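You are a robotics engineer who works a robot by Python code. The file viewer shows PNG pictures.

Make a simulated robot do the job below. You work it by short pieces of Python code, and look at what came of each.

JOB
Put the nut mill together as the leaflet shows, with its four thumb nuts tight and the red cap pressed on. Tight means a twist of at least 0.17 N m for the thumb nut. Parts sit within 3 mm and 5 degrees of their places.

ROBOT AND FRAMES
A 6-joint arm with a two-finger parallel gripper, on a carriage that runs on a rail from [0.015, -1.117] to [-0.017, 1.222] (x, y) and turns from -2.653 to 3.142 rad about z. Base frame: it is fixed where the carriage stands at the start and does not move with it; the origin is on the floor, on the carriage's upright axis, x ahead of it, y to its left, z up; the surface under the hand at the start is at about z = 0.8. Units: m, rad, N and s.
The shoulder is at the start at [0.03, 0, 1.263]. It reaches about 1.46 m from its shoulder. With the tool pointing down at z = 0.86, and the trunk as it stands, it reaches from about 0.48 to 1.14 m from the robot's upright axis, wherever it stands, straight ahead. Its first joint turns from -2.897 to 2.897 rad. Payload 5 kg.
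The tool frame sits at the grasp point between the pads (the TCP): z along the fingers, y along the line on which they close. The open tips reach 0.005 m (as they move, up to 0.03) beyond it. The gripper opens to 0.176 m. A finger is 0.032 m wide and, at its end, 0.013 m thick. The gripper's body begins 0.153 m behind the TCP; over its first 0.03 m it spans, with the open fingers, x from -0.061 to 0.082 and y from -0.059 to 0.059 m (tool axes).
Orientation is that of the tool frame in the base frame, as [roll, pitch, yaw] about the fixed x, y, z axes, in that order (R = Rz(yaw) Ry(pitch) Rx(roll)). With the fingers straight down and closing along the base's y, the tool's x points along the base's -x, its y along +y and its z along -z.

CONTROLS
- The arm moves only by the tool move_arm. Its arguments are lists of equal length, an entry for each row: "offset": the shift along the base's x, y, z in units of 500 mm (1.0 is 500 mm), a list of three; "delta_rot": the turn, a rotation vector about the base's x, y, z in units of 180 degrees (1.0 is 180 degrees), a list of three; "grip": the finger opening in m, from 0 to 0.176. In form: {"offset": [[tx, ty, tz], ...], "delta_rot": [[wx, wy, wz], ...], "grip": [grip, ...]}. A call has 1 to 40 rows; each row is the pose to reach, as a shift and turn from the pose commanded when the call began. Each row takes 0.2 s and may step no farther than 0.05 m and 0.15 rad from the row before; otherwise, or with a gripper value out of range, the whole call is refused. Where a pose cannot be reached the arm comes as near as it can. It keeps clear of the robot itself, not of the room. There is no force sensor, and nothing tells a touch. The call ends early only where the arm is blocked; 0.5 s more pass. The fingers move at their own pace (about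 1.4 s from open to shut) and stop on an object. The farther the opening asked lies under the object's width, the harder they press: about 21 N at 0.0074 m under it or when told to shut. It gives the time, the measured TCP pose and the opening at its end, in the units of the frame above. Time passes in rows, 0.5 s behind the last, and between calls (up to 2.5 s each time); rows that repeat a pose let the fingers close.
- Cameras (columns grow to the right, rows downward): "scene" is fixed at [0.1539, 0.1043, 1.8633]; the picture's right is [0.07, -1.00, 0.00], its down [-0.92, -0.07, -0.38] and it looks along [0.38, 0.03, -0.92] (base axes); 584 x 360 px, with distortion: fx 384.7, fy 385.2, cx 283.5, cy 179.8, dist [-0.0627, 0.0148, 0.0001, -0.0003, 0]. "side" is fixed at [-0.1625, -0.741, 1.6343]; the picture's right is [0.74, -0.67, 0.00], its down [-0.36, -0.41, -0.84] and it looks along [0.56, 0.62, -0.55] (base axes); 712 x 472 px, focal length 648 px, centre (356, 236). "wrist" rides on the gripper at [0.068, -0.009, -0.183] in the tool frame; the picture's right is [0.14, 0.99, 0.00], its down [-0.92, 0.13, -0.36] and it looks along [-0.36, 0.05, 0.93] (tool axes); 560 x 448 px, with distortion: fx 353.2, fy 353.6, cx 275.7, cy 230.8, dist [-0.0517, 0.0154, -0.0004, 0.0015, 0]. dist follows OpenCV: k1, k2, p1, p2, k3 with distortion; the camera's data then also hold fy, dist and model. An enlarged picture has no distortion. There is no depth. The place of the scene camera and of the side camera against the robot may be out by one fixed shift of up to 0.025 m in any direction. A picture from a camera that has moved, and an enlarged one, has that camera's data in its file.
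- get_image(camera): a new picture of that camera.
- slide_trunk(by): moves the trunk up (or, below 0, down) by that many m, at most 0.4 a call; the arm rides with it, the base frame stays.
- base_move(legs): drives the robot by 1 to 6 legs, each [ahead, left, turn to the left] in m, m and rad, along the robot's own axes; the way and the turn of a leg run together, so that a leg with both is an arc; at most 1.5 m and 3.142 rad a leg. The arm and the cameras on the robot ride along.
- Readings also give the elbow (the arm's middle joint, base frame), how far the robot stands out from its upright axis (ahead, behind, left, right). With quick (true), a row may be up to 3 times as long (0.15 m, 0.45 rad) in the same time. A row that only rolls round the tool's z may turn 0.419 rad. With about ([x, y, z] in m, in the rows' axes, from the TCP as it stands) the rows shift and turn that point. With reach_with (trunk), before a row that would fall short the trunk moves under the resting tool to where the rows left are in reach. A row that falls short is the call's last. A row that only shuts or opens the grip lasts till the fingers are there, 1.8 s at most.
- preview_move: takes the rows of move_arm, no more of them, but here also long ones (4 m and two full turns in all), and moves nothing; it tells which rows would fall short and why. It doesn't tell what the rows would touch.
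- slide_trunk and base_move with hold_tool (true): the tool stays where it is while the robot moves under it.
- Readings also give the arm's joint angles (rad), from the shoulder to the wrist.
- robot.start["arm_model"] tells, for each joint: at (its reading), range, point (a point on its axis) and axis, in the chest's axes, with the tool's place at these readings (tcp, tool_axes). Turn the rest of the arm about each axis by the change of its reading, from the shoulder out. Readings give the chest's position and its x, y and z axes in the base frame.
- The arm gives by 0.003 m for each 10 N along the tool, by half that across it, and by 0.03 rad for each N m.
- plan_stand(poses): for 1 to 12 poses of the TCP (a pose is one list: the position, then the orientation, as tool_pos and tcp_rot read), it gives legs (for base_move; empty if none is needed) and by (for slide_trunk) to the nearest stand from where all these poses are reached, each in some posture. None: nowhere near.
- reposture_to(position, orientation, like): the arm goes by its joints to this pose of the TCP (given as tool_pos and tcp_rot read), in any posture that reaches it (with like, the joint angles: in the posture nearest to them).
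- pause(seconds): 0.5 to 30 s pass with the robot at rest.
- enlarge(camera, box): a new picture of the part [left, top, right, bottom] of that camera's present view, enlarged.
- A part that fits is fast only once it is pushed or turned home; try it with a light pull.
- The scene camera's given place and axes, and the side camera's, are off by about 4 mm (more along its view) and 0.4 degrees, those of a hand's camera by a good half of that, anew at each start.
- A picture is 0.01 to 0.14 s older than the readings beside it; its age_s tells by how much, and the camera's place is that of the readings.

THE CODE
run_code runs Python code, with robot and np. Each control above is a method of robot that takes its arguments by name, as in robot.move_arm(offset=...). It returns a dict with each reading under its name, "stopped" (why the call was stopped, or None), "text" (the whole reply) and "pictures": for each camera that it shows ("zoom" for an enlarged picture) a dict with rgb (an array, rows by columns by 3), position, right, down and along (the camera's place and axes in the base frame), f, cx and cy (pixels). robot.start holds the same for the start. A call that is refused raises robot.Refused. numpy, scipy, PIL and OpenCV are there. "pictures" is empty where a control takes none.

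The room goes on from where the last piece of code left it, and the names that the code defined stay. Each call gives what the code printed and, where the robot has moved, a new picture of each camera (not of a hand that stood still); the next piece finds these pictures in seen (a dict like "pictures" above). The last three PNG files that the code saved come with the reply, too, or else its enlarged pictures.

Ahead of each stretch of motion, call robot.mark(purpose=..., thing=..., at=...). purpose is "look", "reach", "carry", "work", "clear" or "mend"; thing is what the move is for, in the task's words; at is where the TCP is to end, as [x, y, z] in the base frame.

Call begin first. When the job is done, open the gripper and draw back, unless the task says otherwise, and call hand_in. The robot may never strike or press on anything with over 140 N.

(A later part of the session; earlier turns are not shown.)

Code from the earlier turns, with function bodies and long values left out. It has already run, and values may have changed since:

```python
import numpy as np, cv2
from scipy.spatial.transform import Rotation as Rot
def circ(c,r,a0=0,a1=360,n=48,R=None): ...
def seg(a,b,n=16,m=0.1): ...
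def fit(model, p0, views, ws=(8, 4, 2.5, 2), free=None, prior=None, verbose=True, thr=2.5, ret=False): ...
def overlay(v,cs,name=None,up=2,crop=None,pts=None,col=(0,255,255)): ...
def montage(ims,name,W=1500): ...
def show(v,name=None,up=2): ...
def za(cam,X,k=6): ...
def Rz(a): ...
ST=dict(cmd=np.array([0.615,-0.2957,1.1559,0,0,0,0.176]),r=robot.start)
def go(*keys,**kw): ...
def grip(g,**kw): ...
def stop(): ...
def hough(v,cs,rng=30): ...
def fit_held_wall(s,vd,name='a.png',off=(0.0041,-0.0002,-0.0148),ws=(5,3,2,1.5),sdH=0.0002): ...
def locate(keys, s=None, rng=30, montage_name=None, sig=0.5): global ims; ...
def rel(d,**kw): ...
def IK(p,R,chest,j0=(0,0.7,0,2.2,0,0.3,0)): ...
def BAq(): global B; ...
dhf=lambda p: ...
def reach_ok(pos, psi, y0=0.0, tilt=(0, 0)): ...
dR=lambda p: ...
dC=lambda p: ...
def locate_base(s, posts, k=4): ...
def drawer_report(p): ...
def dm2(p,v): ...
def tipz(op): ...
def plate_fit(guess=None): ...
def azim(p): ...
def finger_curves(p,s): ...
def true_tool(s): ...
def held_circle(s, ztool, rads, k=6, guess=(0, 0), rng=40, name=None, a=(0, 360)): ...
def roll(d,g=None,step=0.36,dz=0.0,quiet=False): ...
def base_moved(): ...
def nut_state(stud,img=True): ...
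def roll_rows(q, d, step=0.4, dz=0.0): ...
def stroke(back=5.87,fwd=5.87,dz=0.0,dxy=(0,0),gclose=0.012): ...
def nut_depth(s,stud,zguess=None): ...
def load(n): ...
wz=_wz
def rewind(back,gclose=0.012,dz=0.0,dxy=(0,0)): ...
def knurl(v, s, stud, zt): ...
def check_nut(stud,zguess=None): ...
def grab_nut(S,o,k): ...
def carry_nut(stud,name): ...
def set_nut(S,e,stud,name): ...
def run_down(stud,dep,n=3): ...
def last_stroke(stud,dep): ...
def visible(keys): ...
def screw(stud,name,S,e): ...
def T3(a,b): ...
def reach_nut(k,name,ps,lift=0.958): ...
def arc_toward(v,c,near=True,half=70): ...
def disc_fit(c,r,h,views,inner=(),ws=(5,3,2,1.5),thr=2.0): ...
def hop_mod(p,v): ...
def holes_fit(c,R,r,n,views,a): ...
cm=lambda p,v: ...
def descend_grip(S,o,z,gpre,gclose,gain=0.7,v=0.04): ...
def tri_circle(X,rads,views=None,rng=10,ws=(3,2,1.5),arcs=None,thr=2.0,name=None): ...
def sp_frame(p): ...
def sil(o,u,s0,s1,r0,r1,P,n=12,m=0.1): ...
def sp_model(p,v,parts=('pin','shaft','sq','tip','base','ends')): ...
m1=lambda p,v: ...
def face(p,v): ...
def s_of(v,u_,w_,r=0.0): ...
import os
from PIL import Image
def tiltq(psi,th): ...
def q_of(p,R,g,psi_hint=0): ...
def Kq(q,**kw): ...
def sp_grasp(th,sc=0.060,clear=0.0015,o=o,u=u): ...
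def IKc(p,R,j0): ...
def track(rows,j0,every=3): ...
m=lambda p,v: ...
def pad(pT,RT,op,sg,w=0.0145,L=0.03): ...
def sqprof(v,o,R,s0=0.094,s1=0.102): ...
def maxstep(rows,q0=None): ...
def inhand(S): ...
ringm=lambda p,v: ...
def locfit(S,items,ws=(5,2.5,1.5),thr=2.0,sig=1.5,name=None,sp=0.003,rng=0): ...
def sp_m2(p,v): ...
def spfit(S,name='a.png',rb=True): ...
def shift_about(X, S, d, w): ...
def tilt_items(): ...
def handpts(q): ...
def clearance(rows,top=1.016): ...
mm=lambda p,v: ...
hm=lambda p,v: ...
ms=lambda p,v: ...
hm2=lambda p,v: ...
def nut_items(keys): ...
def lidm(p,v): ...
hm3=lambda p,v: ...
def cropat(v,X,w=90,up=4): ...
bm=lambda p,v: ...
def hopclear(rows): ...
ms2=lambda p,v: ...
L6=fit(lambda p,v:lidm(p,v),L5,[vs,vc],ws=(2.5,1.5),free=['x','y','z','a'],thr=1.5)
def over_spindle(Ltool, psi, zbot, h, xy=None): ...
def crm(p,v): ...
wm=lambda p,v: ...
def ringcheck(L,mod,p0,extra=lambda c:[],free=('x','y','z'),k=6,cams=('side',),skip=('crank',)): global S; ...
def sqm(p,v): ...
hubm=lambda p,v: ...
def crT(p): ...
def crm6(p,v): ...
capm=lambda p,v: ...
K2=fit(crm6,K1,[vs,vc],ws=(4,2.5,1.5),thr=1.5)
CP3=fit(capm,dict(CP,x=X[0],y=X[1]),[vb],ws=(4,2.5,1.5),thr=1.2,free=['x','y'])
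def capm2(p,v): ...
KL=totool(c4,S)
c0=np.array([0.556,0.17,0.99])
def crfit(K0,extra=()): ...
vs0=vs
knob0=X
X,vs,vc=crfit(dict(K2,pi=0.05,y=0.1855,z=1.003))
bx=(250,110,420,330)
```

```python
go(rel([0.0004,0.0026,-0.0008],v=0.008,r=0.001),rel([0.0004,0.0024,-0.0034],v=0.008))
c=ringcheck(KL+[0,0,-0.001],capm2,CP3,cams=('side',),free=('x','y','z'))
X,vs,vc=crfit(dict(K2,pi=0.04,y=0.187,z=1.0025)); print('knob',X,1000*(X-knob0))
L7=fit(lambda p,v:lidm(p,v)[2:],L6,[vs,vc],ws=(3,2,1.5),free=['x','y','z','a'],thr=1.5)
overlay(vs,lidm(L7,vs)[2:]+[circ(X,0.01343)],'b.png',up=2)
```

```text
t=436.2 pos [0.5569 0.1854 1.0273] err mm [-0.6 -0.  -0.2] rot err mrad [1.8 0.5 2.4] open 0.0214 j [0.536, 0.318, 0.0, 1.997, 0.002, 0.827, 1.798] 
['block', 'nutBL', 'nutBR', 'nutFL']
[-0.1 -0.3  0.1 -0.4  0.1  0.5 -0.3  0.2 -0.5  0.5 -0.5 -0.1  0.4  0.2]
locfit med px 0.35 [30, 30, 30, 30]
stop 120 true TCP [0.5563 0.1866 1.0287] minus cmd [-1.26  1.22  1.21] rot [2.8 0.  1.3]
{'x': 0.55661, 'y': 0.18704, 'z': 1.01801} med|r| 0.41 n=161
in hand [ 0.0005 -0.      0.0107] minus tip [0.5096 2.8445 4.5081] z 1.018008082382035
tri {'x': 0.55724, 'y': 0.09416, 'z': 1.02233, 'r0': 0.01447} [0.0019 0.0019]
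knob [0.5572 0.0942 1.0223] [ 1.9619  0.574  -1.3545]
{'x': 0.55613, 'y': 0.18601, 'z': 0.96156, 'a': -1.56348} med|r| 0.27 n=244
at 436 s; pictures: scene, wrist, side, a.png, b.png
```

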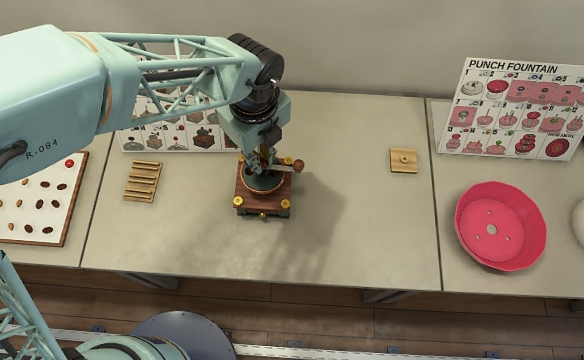

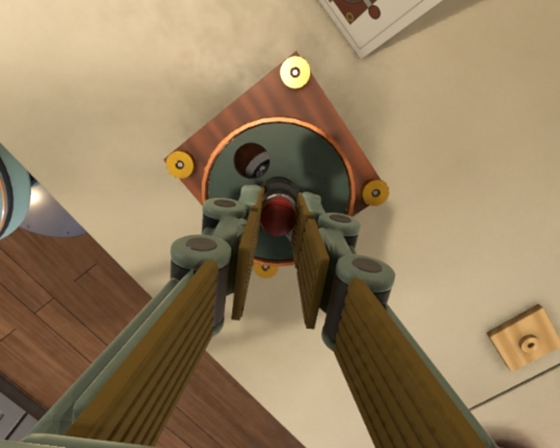

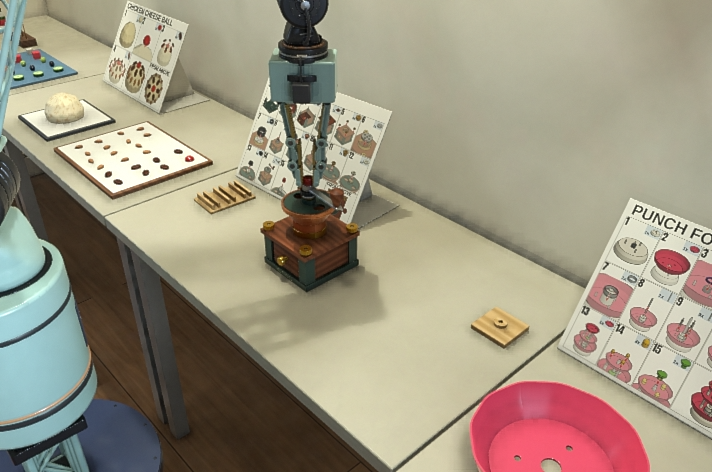

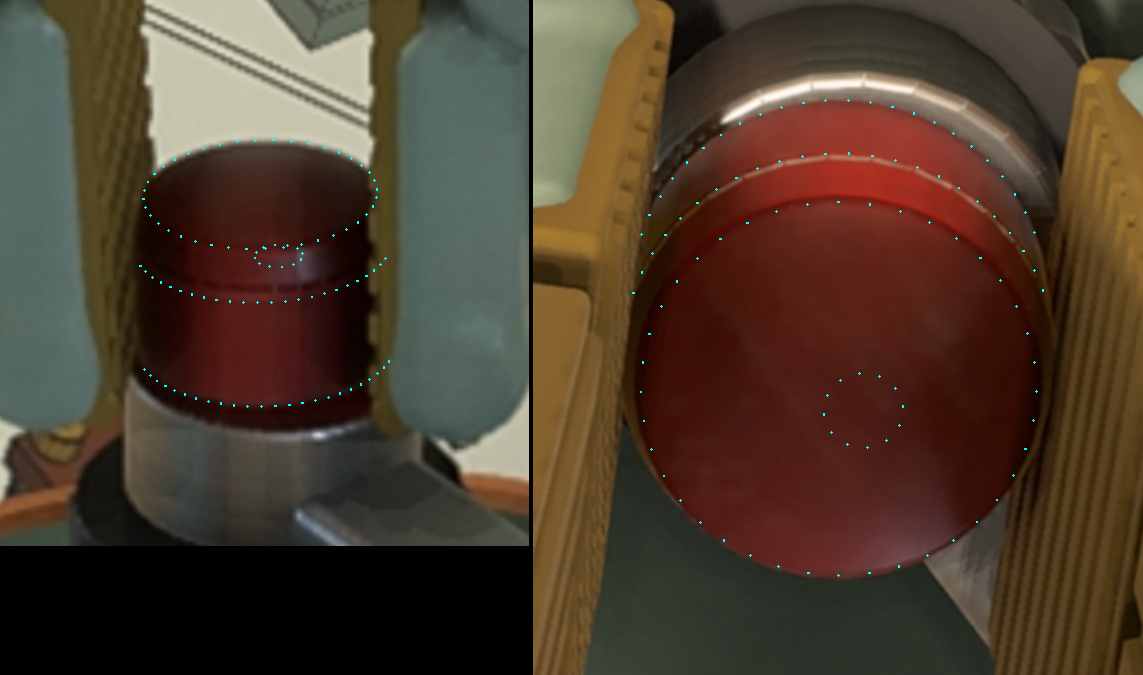

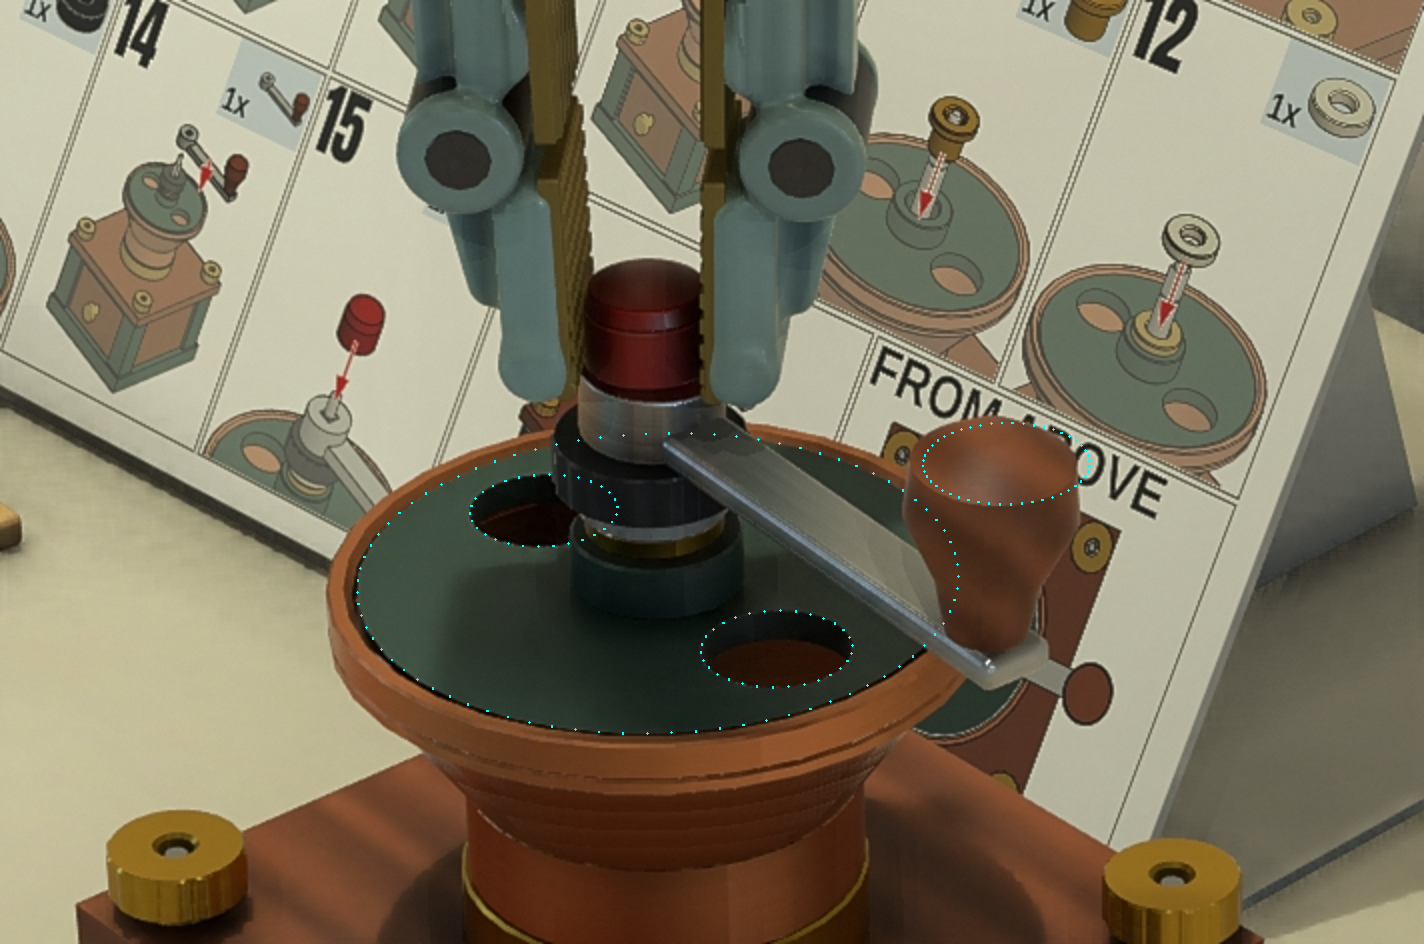

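```python
robot.mark(purpose='clear',thing='red cap',at=[float(x) for x in ST['cmd'][:3]])
grip(0.042)
S=stop(); locfit(S,nut_items(['block','nutBL','nutBR','nutFL']),rng=25,sp=0.0012)
c0=np.array([0.556,0.16,0.99]); vs=za('side',c0); vc=za('scene',c0); vb=wz(np.array([0.556,0.186,1.012]),5)
pc=dict(CP3,x=0.5563,y=0.1858,z=1.018); o_=hough(vb,capm2(pc,vb),30); Xc=vb.onz(*(vb.proj(np.array([0.5563,0.1858,1.018]))+o_),1.018)
CP5=fit(capm2,dict(pc,x=Xc[0],y=Xc[1]),[vs,vb],ws=(3,2,1.5),thr=1.5,free=['x','y','z'])
def crm7(p,v):
    c,R=crT(p); az=np.degrees(np.arctan2(*(R.T@(v.pose()[0]-c))[[1,0]]))
    out=[circ(c+R@[0.09,0,0.02583],0.01343,n=40,R=R),circ(c,0.01247,az-70,az+70,n=24,R=R)]
    if v.cam=='scene': out+=[seg(c+R@[0.03,0.007,-0.0078],c+R@[0.07,0.007,-0.0078],16)]
    if v.cam=='side': out+=[seg(c+R@[0.02,0.0067,-0.0075],c+R@[0.06,0.0067,-0.0075],16)]
    return out
K3=dict(K2,pi=0.06,x=CP5['x'],y=CP5['y']-0.0003,z=1.0028,a=-1.58,ro=0)
montage([overlay(vs,crm7(K3,vs)+capm2(CP5,vs),up=3,crop=60),overlay(vc,crm7(K3,vc),up=3,crop=60),overlay(vb,crm7(K3,vb)[1:]+capm2(CP5,vb),up=2,crop=80)],'a.png',W=2100)
```

```text
t=436.9 pos [0.5569 0.1863 1.0285] err mm [-0.6  0.9  1. ] rot err mrad [1.8 0.5 2.4] open 0.0414 j [0.534, 0.318, 0.0, 1.998, 0.0, 0.827, 1.801] 
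[-0.1  0.1 -0.2 -0.2  0.2  0.  -0.1 -0.  -0.9 -0.8 -0.6 -0.3  0.3 -0.1]
locfit med px 0.33 [30, 30, 30, 30]
stop 121 true TCP [0.5562 0.1877 1.0287] minus cmd [-1.35  2.32  1.18] rot [ 1.9 -0.1  1.4]
{'x': 0.55598, 'y': 0.18537, 'z': 1.01806} med|r| 0.35 n=160
at 437 s; pictures: scene, wrist, side, a.png
```

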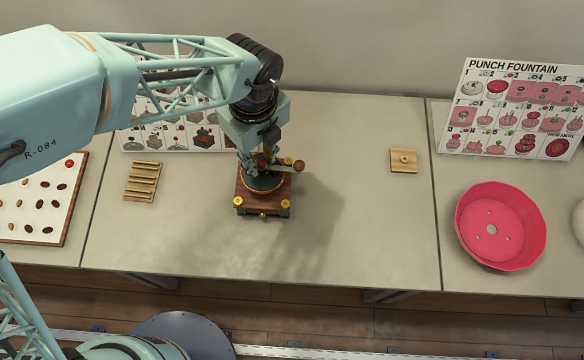

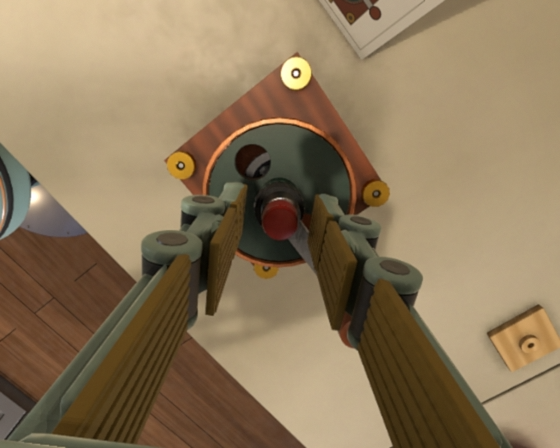

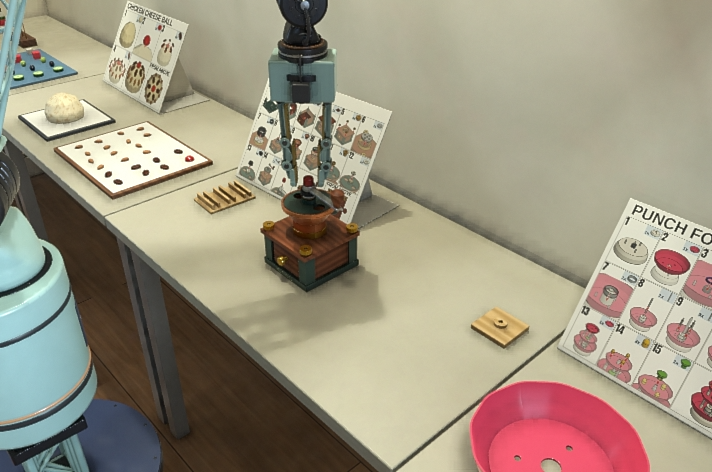

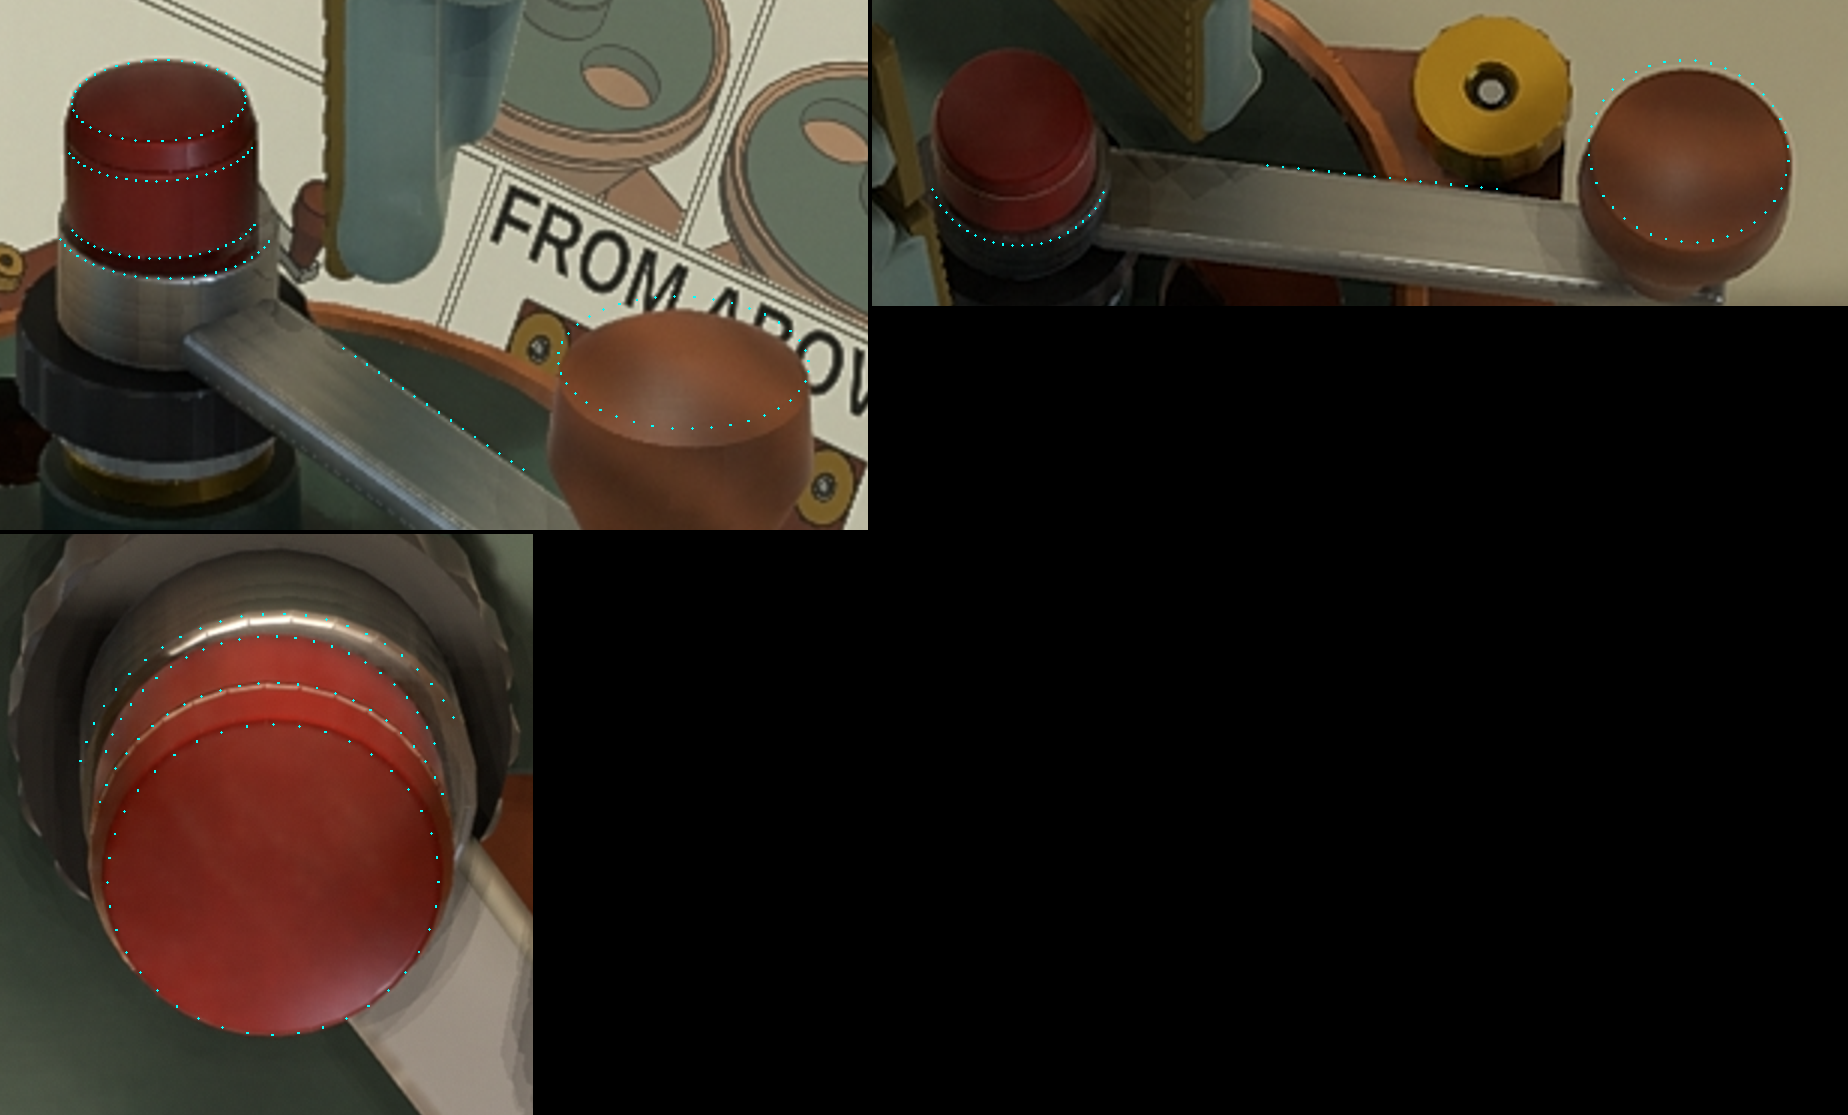

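```python
K4=fit(crm7,dict(K3,pi=0.072,a=-1.595),[vs,vc,vb],ws=(3,2,1.5),thr=1.5)
c,R=crT(K4); Rt=Rz(0.0102-np.pi/2); print('angles',np.degrees([K4['a']+np.pi/2-0.0102,K4['ro'],K4['pi']]),'total',np.degrees(Rot.from_matrix(R@Rt.T).magnitude()),'hub',c,'knob',c+R@[0.09,0,0.02583])
montage([overlay(vs,crm7(K4,vs)+capm2(CP5,vs),up=3,crop=60),overlay(vc,crm7(K4,vc),up=3,crop=60)],'a.png',W=2100)
```

```text
{'x': 0.55644, 'y': 0.18484, 'z': 1.00312, 'a': -1.58999, 'ro': 0.00435, 'pi': 0.08006} med|r| 0.21 n=178
angles [-1.684   0.2492  4.5869] total 4.895896007950782 hub [0.5564 0.1848 1.0031] knob [0.5546 0.0931 1.0217]
at 437 s; pictures: a.png
```

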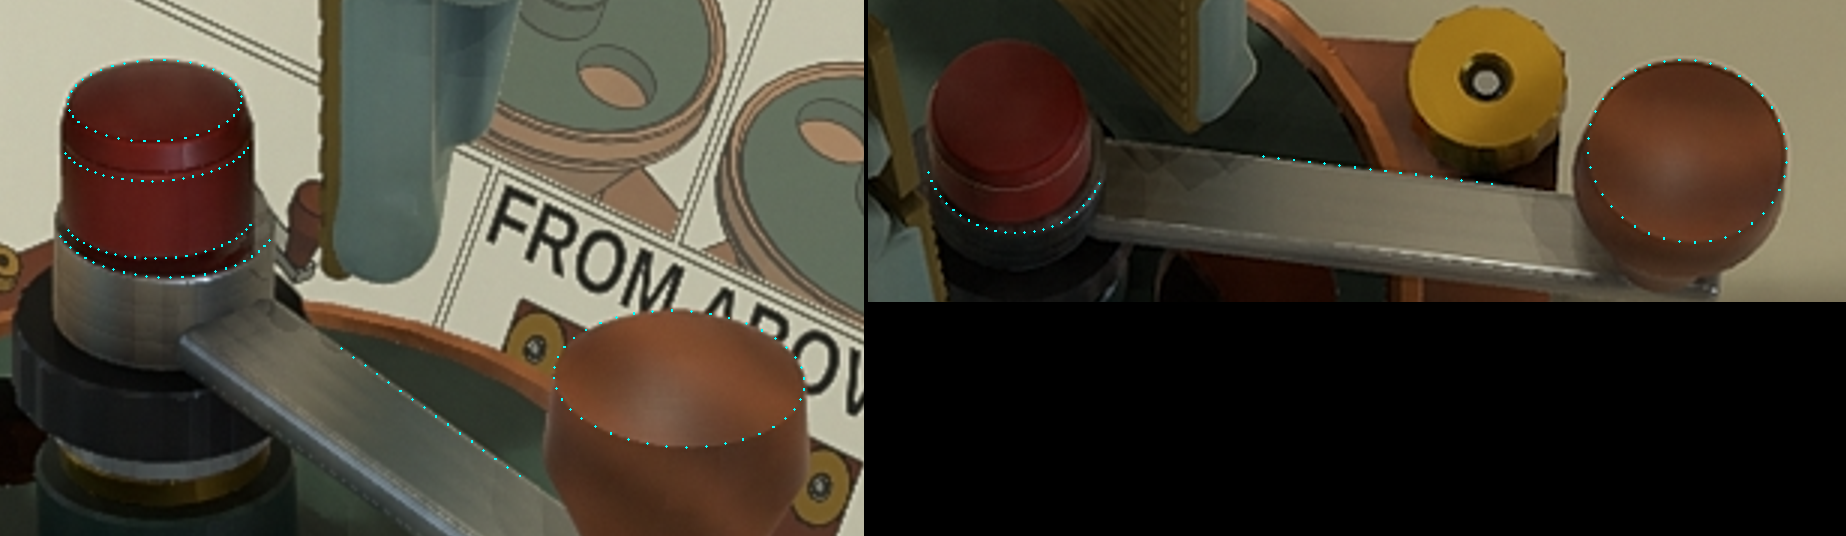

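```python
fs=sorted(os.listdir('pics')); print(fs[-3:])
import re
nums=sorted({int(re.findall(r'\d+',f)[0]) for f in fs})
for n in nums[-75:]:
    try:
        v=load(n)
        if v.cam!='wrist': print(n,v.cam,round(v.f),round(v.cx),round(v.cy),end=' | ')
    except Exception as e: print(n,'err',e,end=' | ')
Image.new('RGB',(8,8)).save('a.png')
```

```text
['998_zoom.png', '999_zoom.json', '999_zoom.png']
1376 err [Errno 2] No such file or directory: 'pics/1376.json' | 1377 err [Errno 2] No such file or directory: 'pics/1377.json' | 1378 err [Errno 2] No such file or directory: 'pics/1378.json' | 1379 err [Errno 2] No such file or directory: 'pics/1379.json' | 1380 err [Errno 2] No such file or directory: 'pics/1380.json' | 1381 err [Errno 2] No such file or directory: 'pics/1381.json' | 1382 err [Errno 2] No such file or directory: 'pics/1382.json' | 1383 err [Errno 2] No such file or directory: 'pics/1383.json' | 1384 err [Errno 2] No such file or directory: 'pics/1384.json' | 1385 err [Errno 2] No such file or directory: 'pics/1385.json' | 1386 err [Errno 2] No such file or directory: 'pics/1386.json' | 1388 err [Errno 2] No such file or directory: 'pics/1388.json' | 1389 err [Errno 2] No such file or directory: 'pics/1389.json' | 1390 err [Errno 2] No such file or directory: 'pics/1390.json' | 1391 err [Errno 2] No such file or directory: 'pics/1391.json' | 1392 err [Errno 2] No such file or directory: 'pics/1392.json' | 1393 err [Errno 2] No such file or directory: 'pics/1393.json' | 1394 err [Errno 2] No such file or directory: 'pics/1394.json' | 1395 err [Errno 2] No such file or directory: 'pics/1395.json' | 1396 err [Errno 2] No such file or directory: 'pics/1396.json' | 1398 err [Errno 2] No such file or directory: 'pics/1398.json' | 1399 err [Errno 2] No such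 file or directory: 'pics/1399.json' | 1400 err [Errno 2] No such file or directory: 'pics/1400.json' | 1401 err [Errno 2] No such file or directory: 'pics/1401.json' | 1402 err [Errno 2] No such file or directory: 'pics/1402.json' | 1403 err [Errno 2] No such file or directory: 'pics/1403.json' | 1404 err [Errno 2] No such file or directory: 'pics/1404.json' | 1405 err [Errno 2] No such file or directory: 'pics/1405.json' | 1406 err [Errno 2] No such file or directory: 'pics/1406.json' | 1407 err [Errno 2] No such file or directory: 'pics/1407.json' | 1408 err [Errno 2] No such file or directory: 'pics/1408.json' | 1409 err [Errno 2] No such file or directory: 'pics/1409.json' | 1411 err [Errno 2] No such file or directory: 'pics/1411.json' | 1412 err [Errno 2] No such file or directory: 'pics/1412.json' | 1413 err [Errno 2] No such file or directory: 'pics/1413.json' | 1414 err [Errno 2] No such file or directory: 'pics/1414.json' | 1415 err [Errno 2] No such file or directory: 'pics/1415.json' | 1416 err [Errno 2] No such file or directory: 'pics/1416.json' | 1417 err [Errno 2] No such file or directory: 'pics/1417.json' | 1418 err [Errno 2] No such file or directory: 'pics/1418.json' | 1419 err [Errno 2] No such file or directory: 'pics/1419.json' | 1420 err [Errno 2] No such file or directory: 'pics/1420.json' | 1421 err [Errno 2] No such file or directory: 'pics/1421.json' | 1423 err [Errno 2] No such file or directory: 'pics/1423.json' | 1424 err [Errno 2] No such file or directory: 'pics/1424.json' | 1425 err [Errno 2] No such file or directory: 'pics/1425.json' | 1426 err [Errno 2] No such file or directory: 'pics/1426.json' | 1427 err [Errno 2] No such file or directory: 'pics/1427.json' | 1428 err [Errno 2] No such file or directory: 'pics/1428.json' | 1429 err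 [Errno 2] No such file or directory: 'pics/1429.json' | 1430 err [Errno 2] No such file or directory: 'pics/1430.json' | 1431 err [Errno 2] No such file or directory: 'pics/1431.json' | 1432 err [Errno 2] No such file or directory: 'pics/1432.json' | 1433 err [Errno 2] No such file or directory: 'pics/1433.json' | 1435 err [Errno 2] No such file or directory: 'pics/1435.json' | 1436 err [Errno 2] No such file or directory: 'pics/1436.json' | 1437 err [Errno 2] No such file or directory: 'pics/1437.json' | 1438 err [Errno 2] No such file or directory: 'pics/1438.json' | 1439 err [Errno 2] No such file or directory: 'pics/1439.json' | 1440 err [Errno 2] No such file or directory: 'pics/1440.json' | 1441 err [Errno 2] No such file or directory: 'pics/1441.json' | 1442 err [Errno 2] No such file or directory: 'pics/1442.json' | 1443 err [Errno 2] No such file or directory: 'pics/1443.json' | 1444 err [Errno 2] No such file or directory: 'pics/1444.json' | 1445 err [Errno 2] No such file or directory: 'pics/1445.json' | 1447 err [Errno 2] No such file or directory: 'pics/1447.json' | 1448 err [Errno 2] No such file or directory: 'pics/1448.json' | 1449 err [Errno 2] No such file or directory: 'pics/1449.json' | 1450 err [Errno 2] No such file or directory: 'pics/1450.json' | 1451 err [Errno 2] No such file or directory: 'pics/1451.json' | 1452 err [Errno 2] No such file or directory: 'pics/1452.json' | 1453 err [Errno 2] No such file or directory: 'pics/1453.json' | 1454 err [Errno 2] No such file or directory: 'pics/1454.json' | 1455 err [Errno 2] No such file or directory: 'pics/1455.json' | 1456 err [Errno 2] No such file or directory: 'pics/1456.json' |
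at 437 s; pictures: a.png
```

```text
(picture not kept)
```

```python
Z={}
for f in fs:
    if f.endswith('_zoom.json') and int(f.split('_')[0])>1385:
        v=load(f[:-5])
        if v.cam!='wrist': Z[int(f.split('_')[0])]=v
for n in sorted(Z): print(n,Z[n].cam,round(Z[n].cx),round(Z[n].cy),end=' | ')
Image.new('RGB',(8,8)).save('a.png')
```

```text
1395 side 640 615 | 1405 side 640 586 | 1406 scene 424 286 | 1407 side 610 496 | 1408 scene 384 256 | 1418 side 640 586 | 1419 side 610 496 | 1420 scene 384 256 | 1430 side 646 592 | 1431 side 610 496 | 1432 scene 384 256 | 1442 side 646 592 | 1443 side 610 496 | 1444 scene 384 256 | 1453 side 592 487 | 1454 scene 360 250 |
at 437 s; pictures: a.png
```

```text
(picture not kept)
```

```python
st={'5N':(1407,1408,0.5560,0.1857,1.0179),'18N':(1419,1420,0.5562,0.1857,1.0177),'pull':(1431,1432,0.5557,0.185,1.0203),'down':(1443,1444,0.5566,0.187,1.018),'free':(1453,1454,0.556,0.1854,1.018)}
ims=[]
for k,(a,b,x,y,z) in st.items():
    va,vb_=Z[a],Z[b]
    kc=np.array([0.555,y-0.092,z+0.005]); Xk,_=tri_circle(kc,[0.01343],views=[va,vb_],rng=8,thr=1.5)
    p=dict(K4,x=x+0.0003,y=y-0.0004,z=z-0.015); d=Xk-np.array([p['x'],p['y'],p['z']]); p['a']=np.arctan2(d[1],d[0]); p['pi']=np.arctan2(0.02583,0.09)-np.arctan2(d[2],np.hypot(d[0],d[1]))
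    p=fit(crm7,p,[va,vb_],ws=(2,1.5),thr=1.5,verbose=False)
    print(k,np.round([p['x'],p['y'],p['z']],4),np.round(np.degrees([p['a']+np.pi/2-0.0102,p['ro'],p['pi']]),2),'knob',np.round(Xk,4))
    u0,w0=va.proj(np.array([0.556,0.186,1.003])); ims.append(Image.fromarray(va.img).crop((int(u0)-50,int(w0)-65,int(u0)+50,int(w0)+65)).resize((400,520),Image.BICUBIC))
montage(ims,'a.png',W=2100)
```

```text
tri {'x': 0.5556, 'y': 0.09335, 'z': 1.02377, 'r0': 0.01344} [0.0001 0.0001]
5N [0.5563 0.1845 1.003 ] [-0.81  0.39  3.41] knob [0.5556 0.0934 1.0238]
tri {'x': 0.55528, 'y': 0.09359, 'z': 1.02368, 'r0': 0.01343} [0. 0.]
18N [0.5566 0.1848 1.003 ] [-1.3   0.04  3.43] knob [0.5553 0.0936 1.0237]
tri {'x': 0.55431, 'y': 0.09294, 'z': 1.02454, 'r0': 0.01347} [0.0002 0.0002]
pull [0.556  0.1845 1.0055] [-1.31  0.58  4.71] knob [0.5543 0.0929 1.0245]
tri {'x': 0.55474, 'y': 0.09509, 'z': 1.02385, 'r0': 0.01338} [0.0005 0.0005]
down [0.5568 0.1862 1.0034] [-1.73  0.05  3.72] knob [0.5547 0.0951 1.0239]
tri {'x': 0.55426, 'y': 0.09318, 'z': 1.02245, 'r0': 0.01334} [0.0014 0.0014]
free [0.5564 0.1848 1.0032] [-1.62  0.31  4.6 ] knob [0.5543 0.0932 1.0225]
at 437 s; pictures: none, as the robot has not moved
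```

```python
robot.mark(purpose='mend',thing='crank',at=[float(x) for x in ST['cmd'][:3]+[0.0004,0.001,0.0]])
go(rel([0.0004,-0.0013,0.0006],g=0.026,v=0.01)); grip(0.010)
go(rel([0.0,0.0028,0.0],psi=ST['cmd'][3]+0.034,v=0.008,w=0.1))
c=ringcheck(KL,capm2,CP3,cams=('side',),free=('x','y','z'))
def crank_now(c,p0):
    c0=np.array([0.556,0.16,0.99]); vs=za('side',c0); vc=za('scene',c0)
    best=None
    for da in (0,0.015,0.03):
        p=dict(p0,x=c[0]+0.0003,y=c[1]-0.0006,z=c[2]-0.015,a=p0['a']+da)
        p,obs=fit(crm7,p,[vs,vc],ws=(4,2.5,1.5),thr=1.5,verbose=False,ret=True)
        sc=0
        for v,e,n,ok in obs:
            X=np.concatenate([q[0] for q in crm7(p,v)]); sc+=(abs(((v.proj(X)-e)*n).sum(1))[ok]<0.5).sum()
        if best is None or sc>best[0]: best=(sc,p)
    p=best[1]; c_,R=crT(p); print('crank',np.round(c_,4),'yaw,roll,pitch',np.round(np.degrees([p['a']+np.pi/2-0.0102,p['ro'],p['pi']]),2),'total %.2f'%np.degrees(Rot.from_matrix(R@Rz(0.0102-np.pi/2).T).magnitude()),best[0])
    L=fit(lambda p,v:lidm(p,v)[2:],L7,[vs,vc],ws=(3,2,1.5),free=['x','y','z','a'],thr=1.5)
    montage([overlay(v,crm7(p,v)+lidm(L,v)[2:4],up=3,crop=60) for v in (vs,vc)],'b.png',W=2300)
    return p
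K5=crank_now(c,dict(K4,pi=0.062))
```

```text
t=437.7 pos [0.557  0.1864 1.0284] err mm [-0.9  2.3  0.3] rot err mrad [1.8 0.5 2.4] open 0.0256 j [0.536, 0.318, 0.0, 1.997, 0.0, 0.829, 1.798] 
t=438.5 pos [0.557  0.1864 1.0284] err mm [-0.9  2.3  0.3] rot err mrad [1.8 0.5 2.4] open 0.0215 j [0.536, 0.318, 0.0, 1.997, 0.0, 0.829, 1.798] 
t=439.2 pos [0.5578 0.1874 1.0297] err mm [-0.1  0.5  1.6] rot err mrad [-6.9  1.4 -0.6] open 0.0215 j [0.529, 0.316, 0.0, 2.0, -0.007, 0.822, 1.78] 
['block', 'nutBL', 'nutBR', 'nutFL']
[ 0.  -0.6  0.1 -0.1 -0.2  0.4 -0.   0.1 -0.2 -0.2  0.4 -0.5  0.3  0.5]
locfit med px 0.37 [30, 30, 30, 30]
stop 122 true TCP [0.557  0.1888 1.0289] minus cmd [-0.91  1.9   0.74] rot [-4.6 -0.3 -1.2]
{'x': 0.55724, 'y': 0.18903, 'z': 1.01749} med|r| 0.42 n=132
in hand [ 0.0003 -0.      0.0114] minus tip [1.1353 4.8342 3.9919] z 1.0174918710036422
crank [0.5568 0.1873 1.0032] yaw,roll,pitch [-0.72 -0.64  3.25] total 3.38 107
{'x': 0.55604, 'y': 0.1867, 'z': 0.96156, 'a': -1.56491} med|r| 0.28 n=245
at 439 s; pictures: scene, wrist, side, a.png
```

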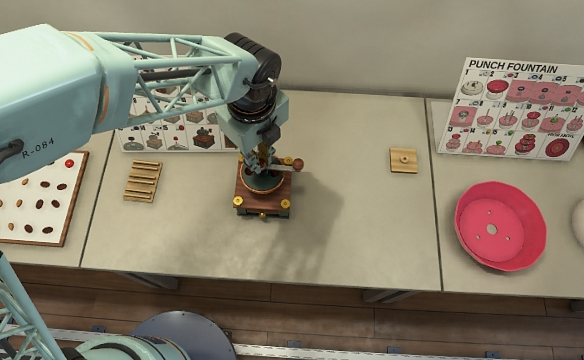

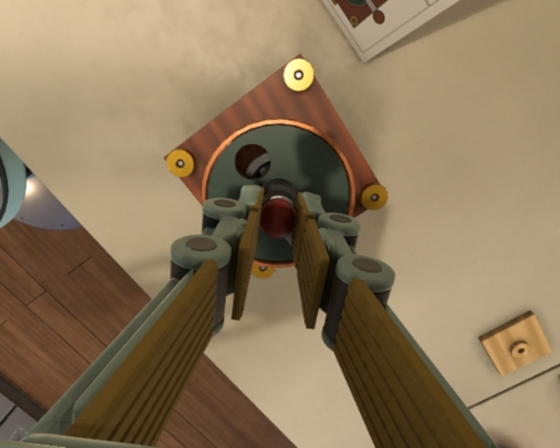

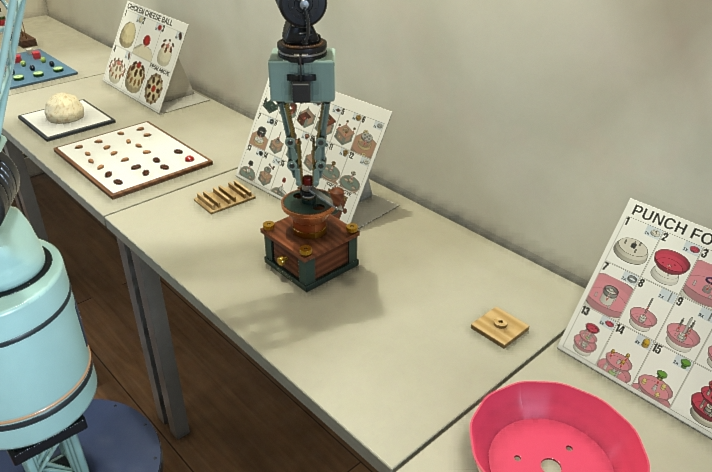

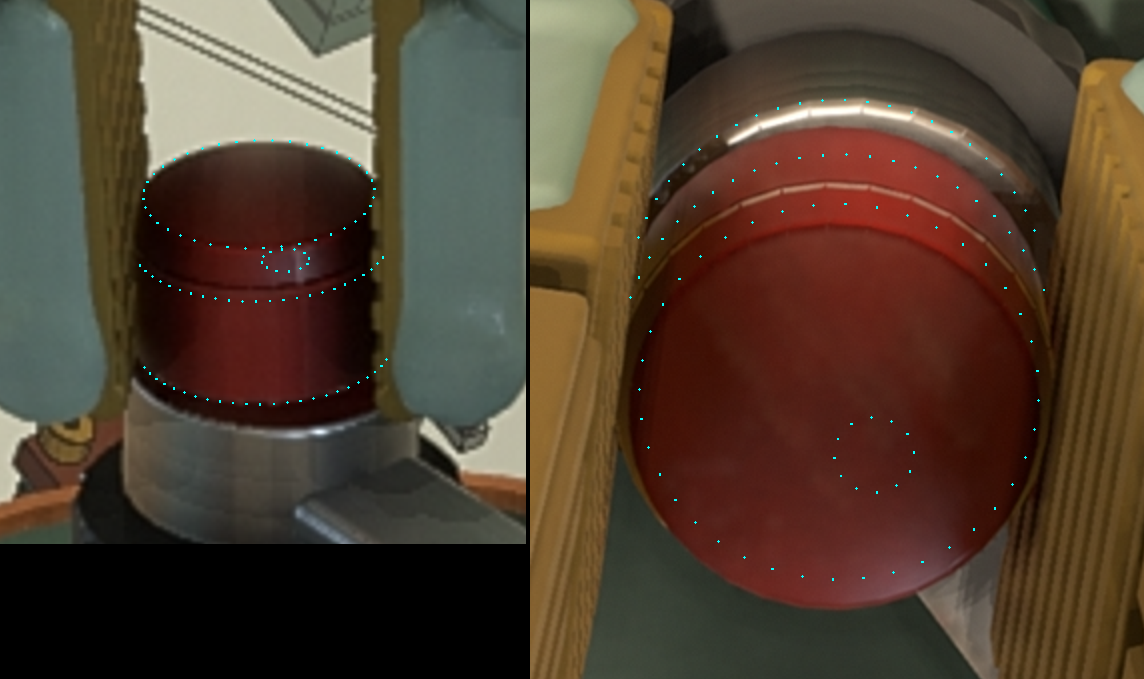

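```python
KL=np.array([-0.0010,0,0.0110])
robot.mark(purpose='work',thing='red cap',at=[float(x) for x in ST['cmd'][:3]+[0,-0.0006,-0.001]])
go(rel([0.0,-0.0006,-0.0005],psi=ST['cmd'][3]+0.020,v=0.008,w=0.1,r=0.0003),rel([0.0,-0.0006,-0.0105],v=0.012))
c=ringcheck(KL,capm2,CP3,cams=('side',),free=('x','y','z'))
K5=crank_now(c,dict(K5,pi=0.055))
Image.open('b.png').save('c.png')
```

```text
t=440.7 pos [0.5585 0.1873 1.0272] err mm [0.6 1.  9.6] rot err mrad [-3.  -3.5  1.4] open 0.0211 j [0.532, 0.319, 0.0, 2.002, -0.002, 0.819, 1.747] 
['block', 'nutBL', 'nutBR', 'nutFL']
[-0.  -0.3  0.1  0.  -0.1  0.1 -0.1  0.  -0.5 -0.2  0.3 -0.3  0.3  0.3]
locfit med px 0.38 [30, 30, 28, 30]
stop 123 true TCP [0.5569 0.1877 1.0264] minus cmd [-1.09  1.41  8.79] rot [-0.8 -3.1  3. ]
{'x': 0.55607, 'y': 0.1869, 'z': 1.01501} med|r| 0.86 n=131
in hand [-0.0012 -0.0001  0.0114] minus tip [-0.032   2.7043  1.5142] z 1.0150141650722206
crank [0.557  0.1878 1.002 ] yaw,roll,pitch [0.75 0.4  5.56] total 5.62 74
{'x': 0.55601, 'y': 0.18668, 'z': 0.96157, 'a': -1.56563} med|r| 0.26 n=248
at 441 s; pictures: scene, wrist, side, a.png
```

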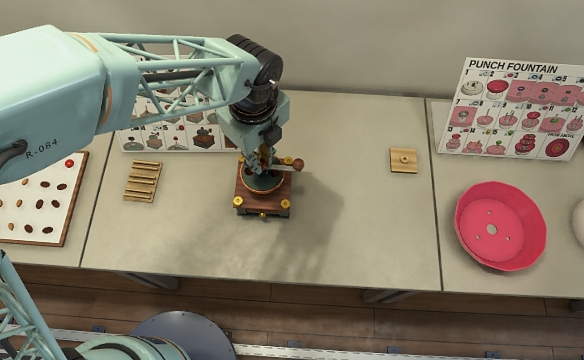

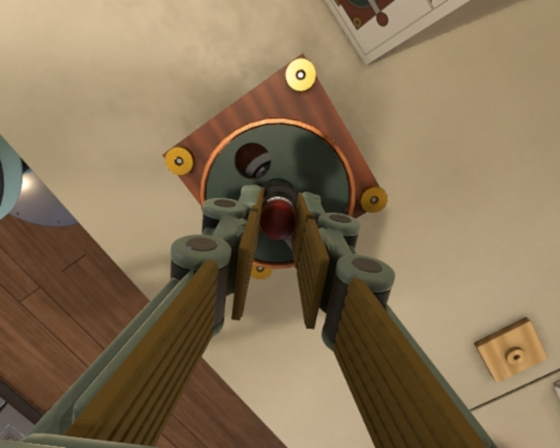

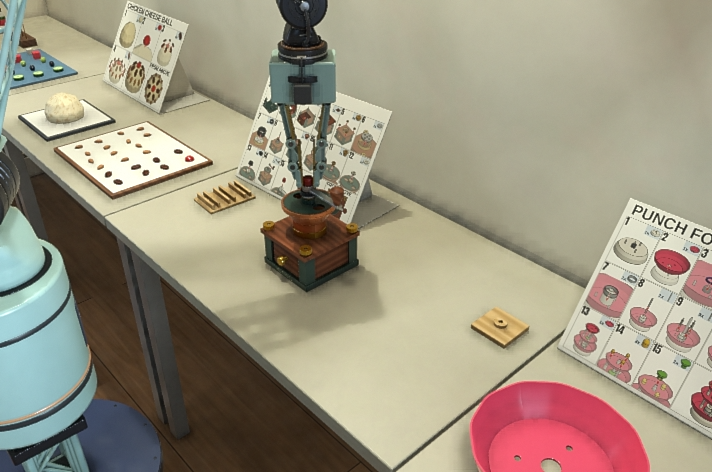

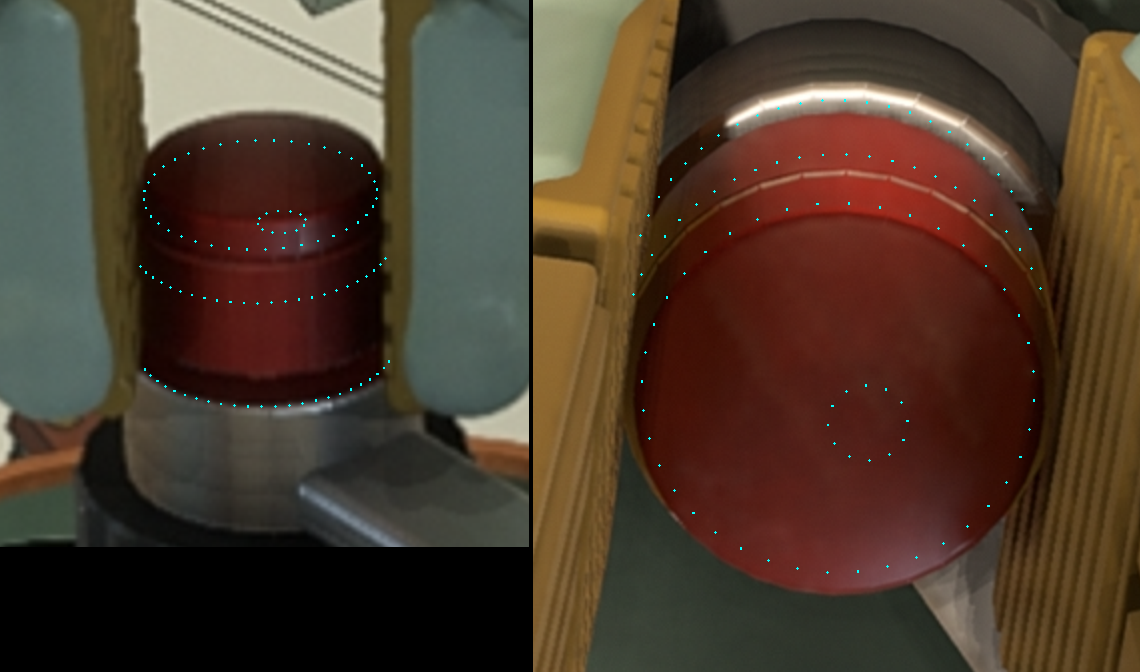

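```python
def crank_now(c,p0,name='b.png'):
    c0=np.array([0.556,0.16,0.99]); vs=za('side',c0); vc=za('scene',c0)
    best=None
    for da in (-0.015,0,0.015):
      for dp in (-0.015,0,0.015):
        p=dict(p0,x=c[0]+0.0003,y=c[1]-0.0006,z=1.003,a=p0['a']+da,pi=p0['pi']+dp,ro=0)
        p,obs=fit(crm7,p,[vs,vc],ws=(3,2,1.5),thr=1.5,verbose=False,ret=True)
        sc=0
        for v,e,n,ok in obs:
            X=np.concatenate([q[0] for q in crm7(p,v)]); sc+=(abs(((v.proj(X)-e)*n).sum(1))[ok]<0.5).sum()
        if best is None or sc>best[0]: best=(sc,p)
    p=best[1]; c_,R=crT(p); print('crank',np.round(c_,4),'yaw,roll,pitch',np.round(np.degrees([p['a']+np.pi/2-0.0102,p['ro'],p['pi']]),2),'total %.2f'%np.degrees(Rot.from_matrix(R@Rz(0.0102-np.pi/2).T).magnitude()),best[0],'knob',np.round(c_+R@[0.09,0,0.02583],4))
    L=fit(lambda p,v:lidm(p,v)[2:],L7,[vs,vc],ws=(3,2,1.5),free=['x','y','z','a'],thr=1.5)
    montage([overlay(v,crm7(p,v),up=3,crop=60) for v in (vs,vc)],name,W=1900)
    return p
vs=za('side',np.array([0.556,0.187,1.012])); vb=wz(np.array([0.556,0.187,1.015]),6)
CP6=fit(capm2,dict(CP3,x=0.5565,y=0.1873,z=1.0178),[vs,vb],ws=(3,2,1.5),thr=1.5,free=['x','y','z']); c=np.array([CP6['x'],CP6['y'],CP6['z']])
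montage([overlay(vs,capm2(CP6,vs),up=4,crop=140),overlay(vb,capm2(CP6,vb),up=2,crop=80)],'a.png')
K5=crank_now(c,dict(K4,a=-np.pi/2+0.0102,pi=0.05))
```

```text
{'x': 0.55648, 'y': 0.18699, 'z': 1.01771} med|r| 0.45 n=158
crank [0.5562 0.1858 1.0023] yaw,roll,pitch [-1.32  0.89 -0.02] total 1.60 105 knob [0.5546 0.0958 1.0282]
{'x': 0.55601, 'y': 0.18669, 'z': 0.96156, 'a': -1.56522} med|r| 0.25 n=251
at 441 s; pictures: a.png, b.png
```

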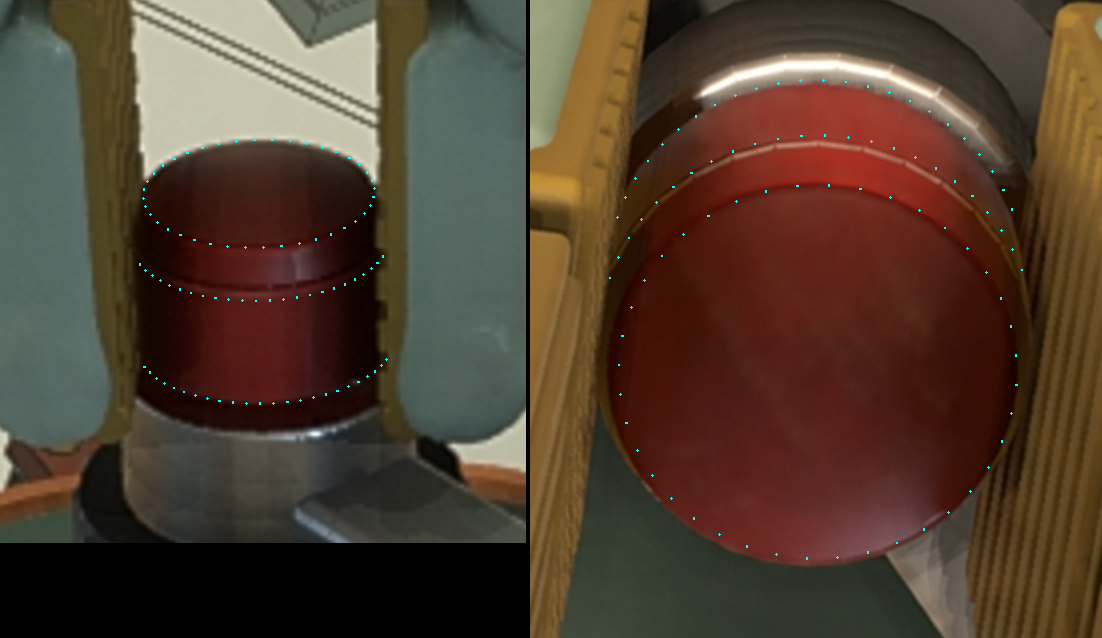

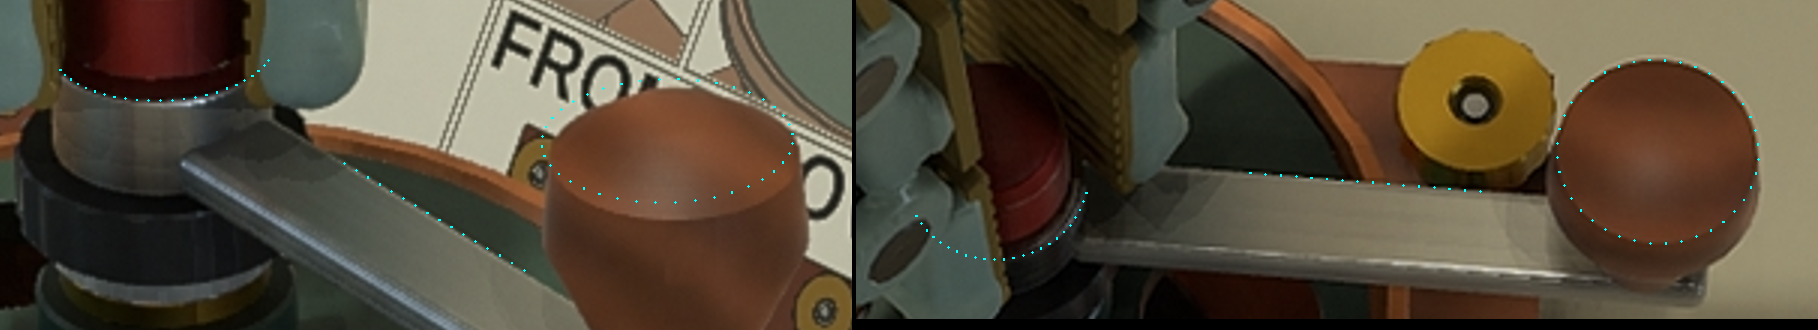

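```python
robot.mark(purpose='clear',thing='red cap',at=[float(x) for x in ST['cmd'][:3]+[0,0,0.0075]])
go(rel([0,0,0.0075],v=0.02)); grip(0.044)
S=stop(); locfit(S,nut_items(['block','nutBL','nutBR','nutFL']),rng=25,sp=0.0012)
vs=za('side',np.array([0.556,0.187,1.012])); vb=wz(np.array([0.556,0.187,1.015]),6); vc=za('scene',np.array([0.556,0.187,1.012]))
pc=dict(CP3,x=0.5563,y=0.1865,z=1.018); o_=hough(vb,capm2(pc,vb),30); Xc=vb.onz(*(vb.proj(np.array([0.5563,0.1865,1.018]))+o_),1.018)
CP6=fit(capm2,dict(pc,x=Xc[0],y=Xc[1]),[vs,vb,vc],ws=(3,2,1.5),thr=1.5,free=['x','y','z']); c=np.array([CP6['x'],CP6['y'],CP6['z']])
montage([overlay(vs,capm2(CP6,vs),up=4,crop=140),overlay(vb,capm2(CP6,vb),up=2,crop=80)],'a.png')
K5=crank_now(c,dict(K4,a=-np.pi/2+0.0102,pi=0.062))
```

```text
t=441.6 pos [0.5567 0.1874 1.0273] err mm [-1.2  1.1  2.2] rot err mrad [-3.  -3.5  1.4] open 0.0211 j [0.534, 0.316, 0.0, 2.005, -0.002, 0.817, 1.749] 
t=442.3 pos [0.558  0.1867 1.0257] err mm [0.1 0.4 0.6] rot err mrad [-3.  -3.5  1.4] open 0.0442 j [0.534, 0.318, 0.0, 2.005, 0.0, 0.815, 1.749] 
[-0.  -0.5  0.1 -0.4 -0.2  0.4 -0.1  0.3 -0.4 -0.3  0.  -0.5  0.4  0.4]
locfit med px 0.37 [30, 30, 29, 30]
stop 124 true TCP [0.5562 0.188  1.0253] minus cmd [-1.7   1.67  0.22] rot [-0.9 -4.4  1.4]
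{'x': 0.55571, 'y': 0.18522, 'z': 1.01828} med|r| 0.54 n=245
crank [0.5558 0.1848 1.0032] yaw,roll,pitch [-1.4   0.16  4.68] total 4.89 115 knob [0.5544 0.093  1.0216]
{'x': 0.55601, 'y': 0.18656, 'z': 0.96159, 'a': -1.56632} med|r| 0.27 n=238
at 442 s; pictures: scene, wrist, side, a.png, b.png
```

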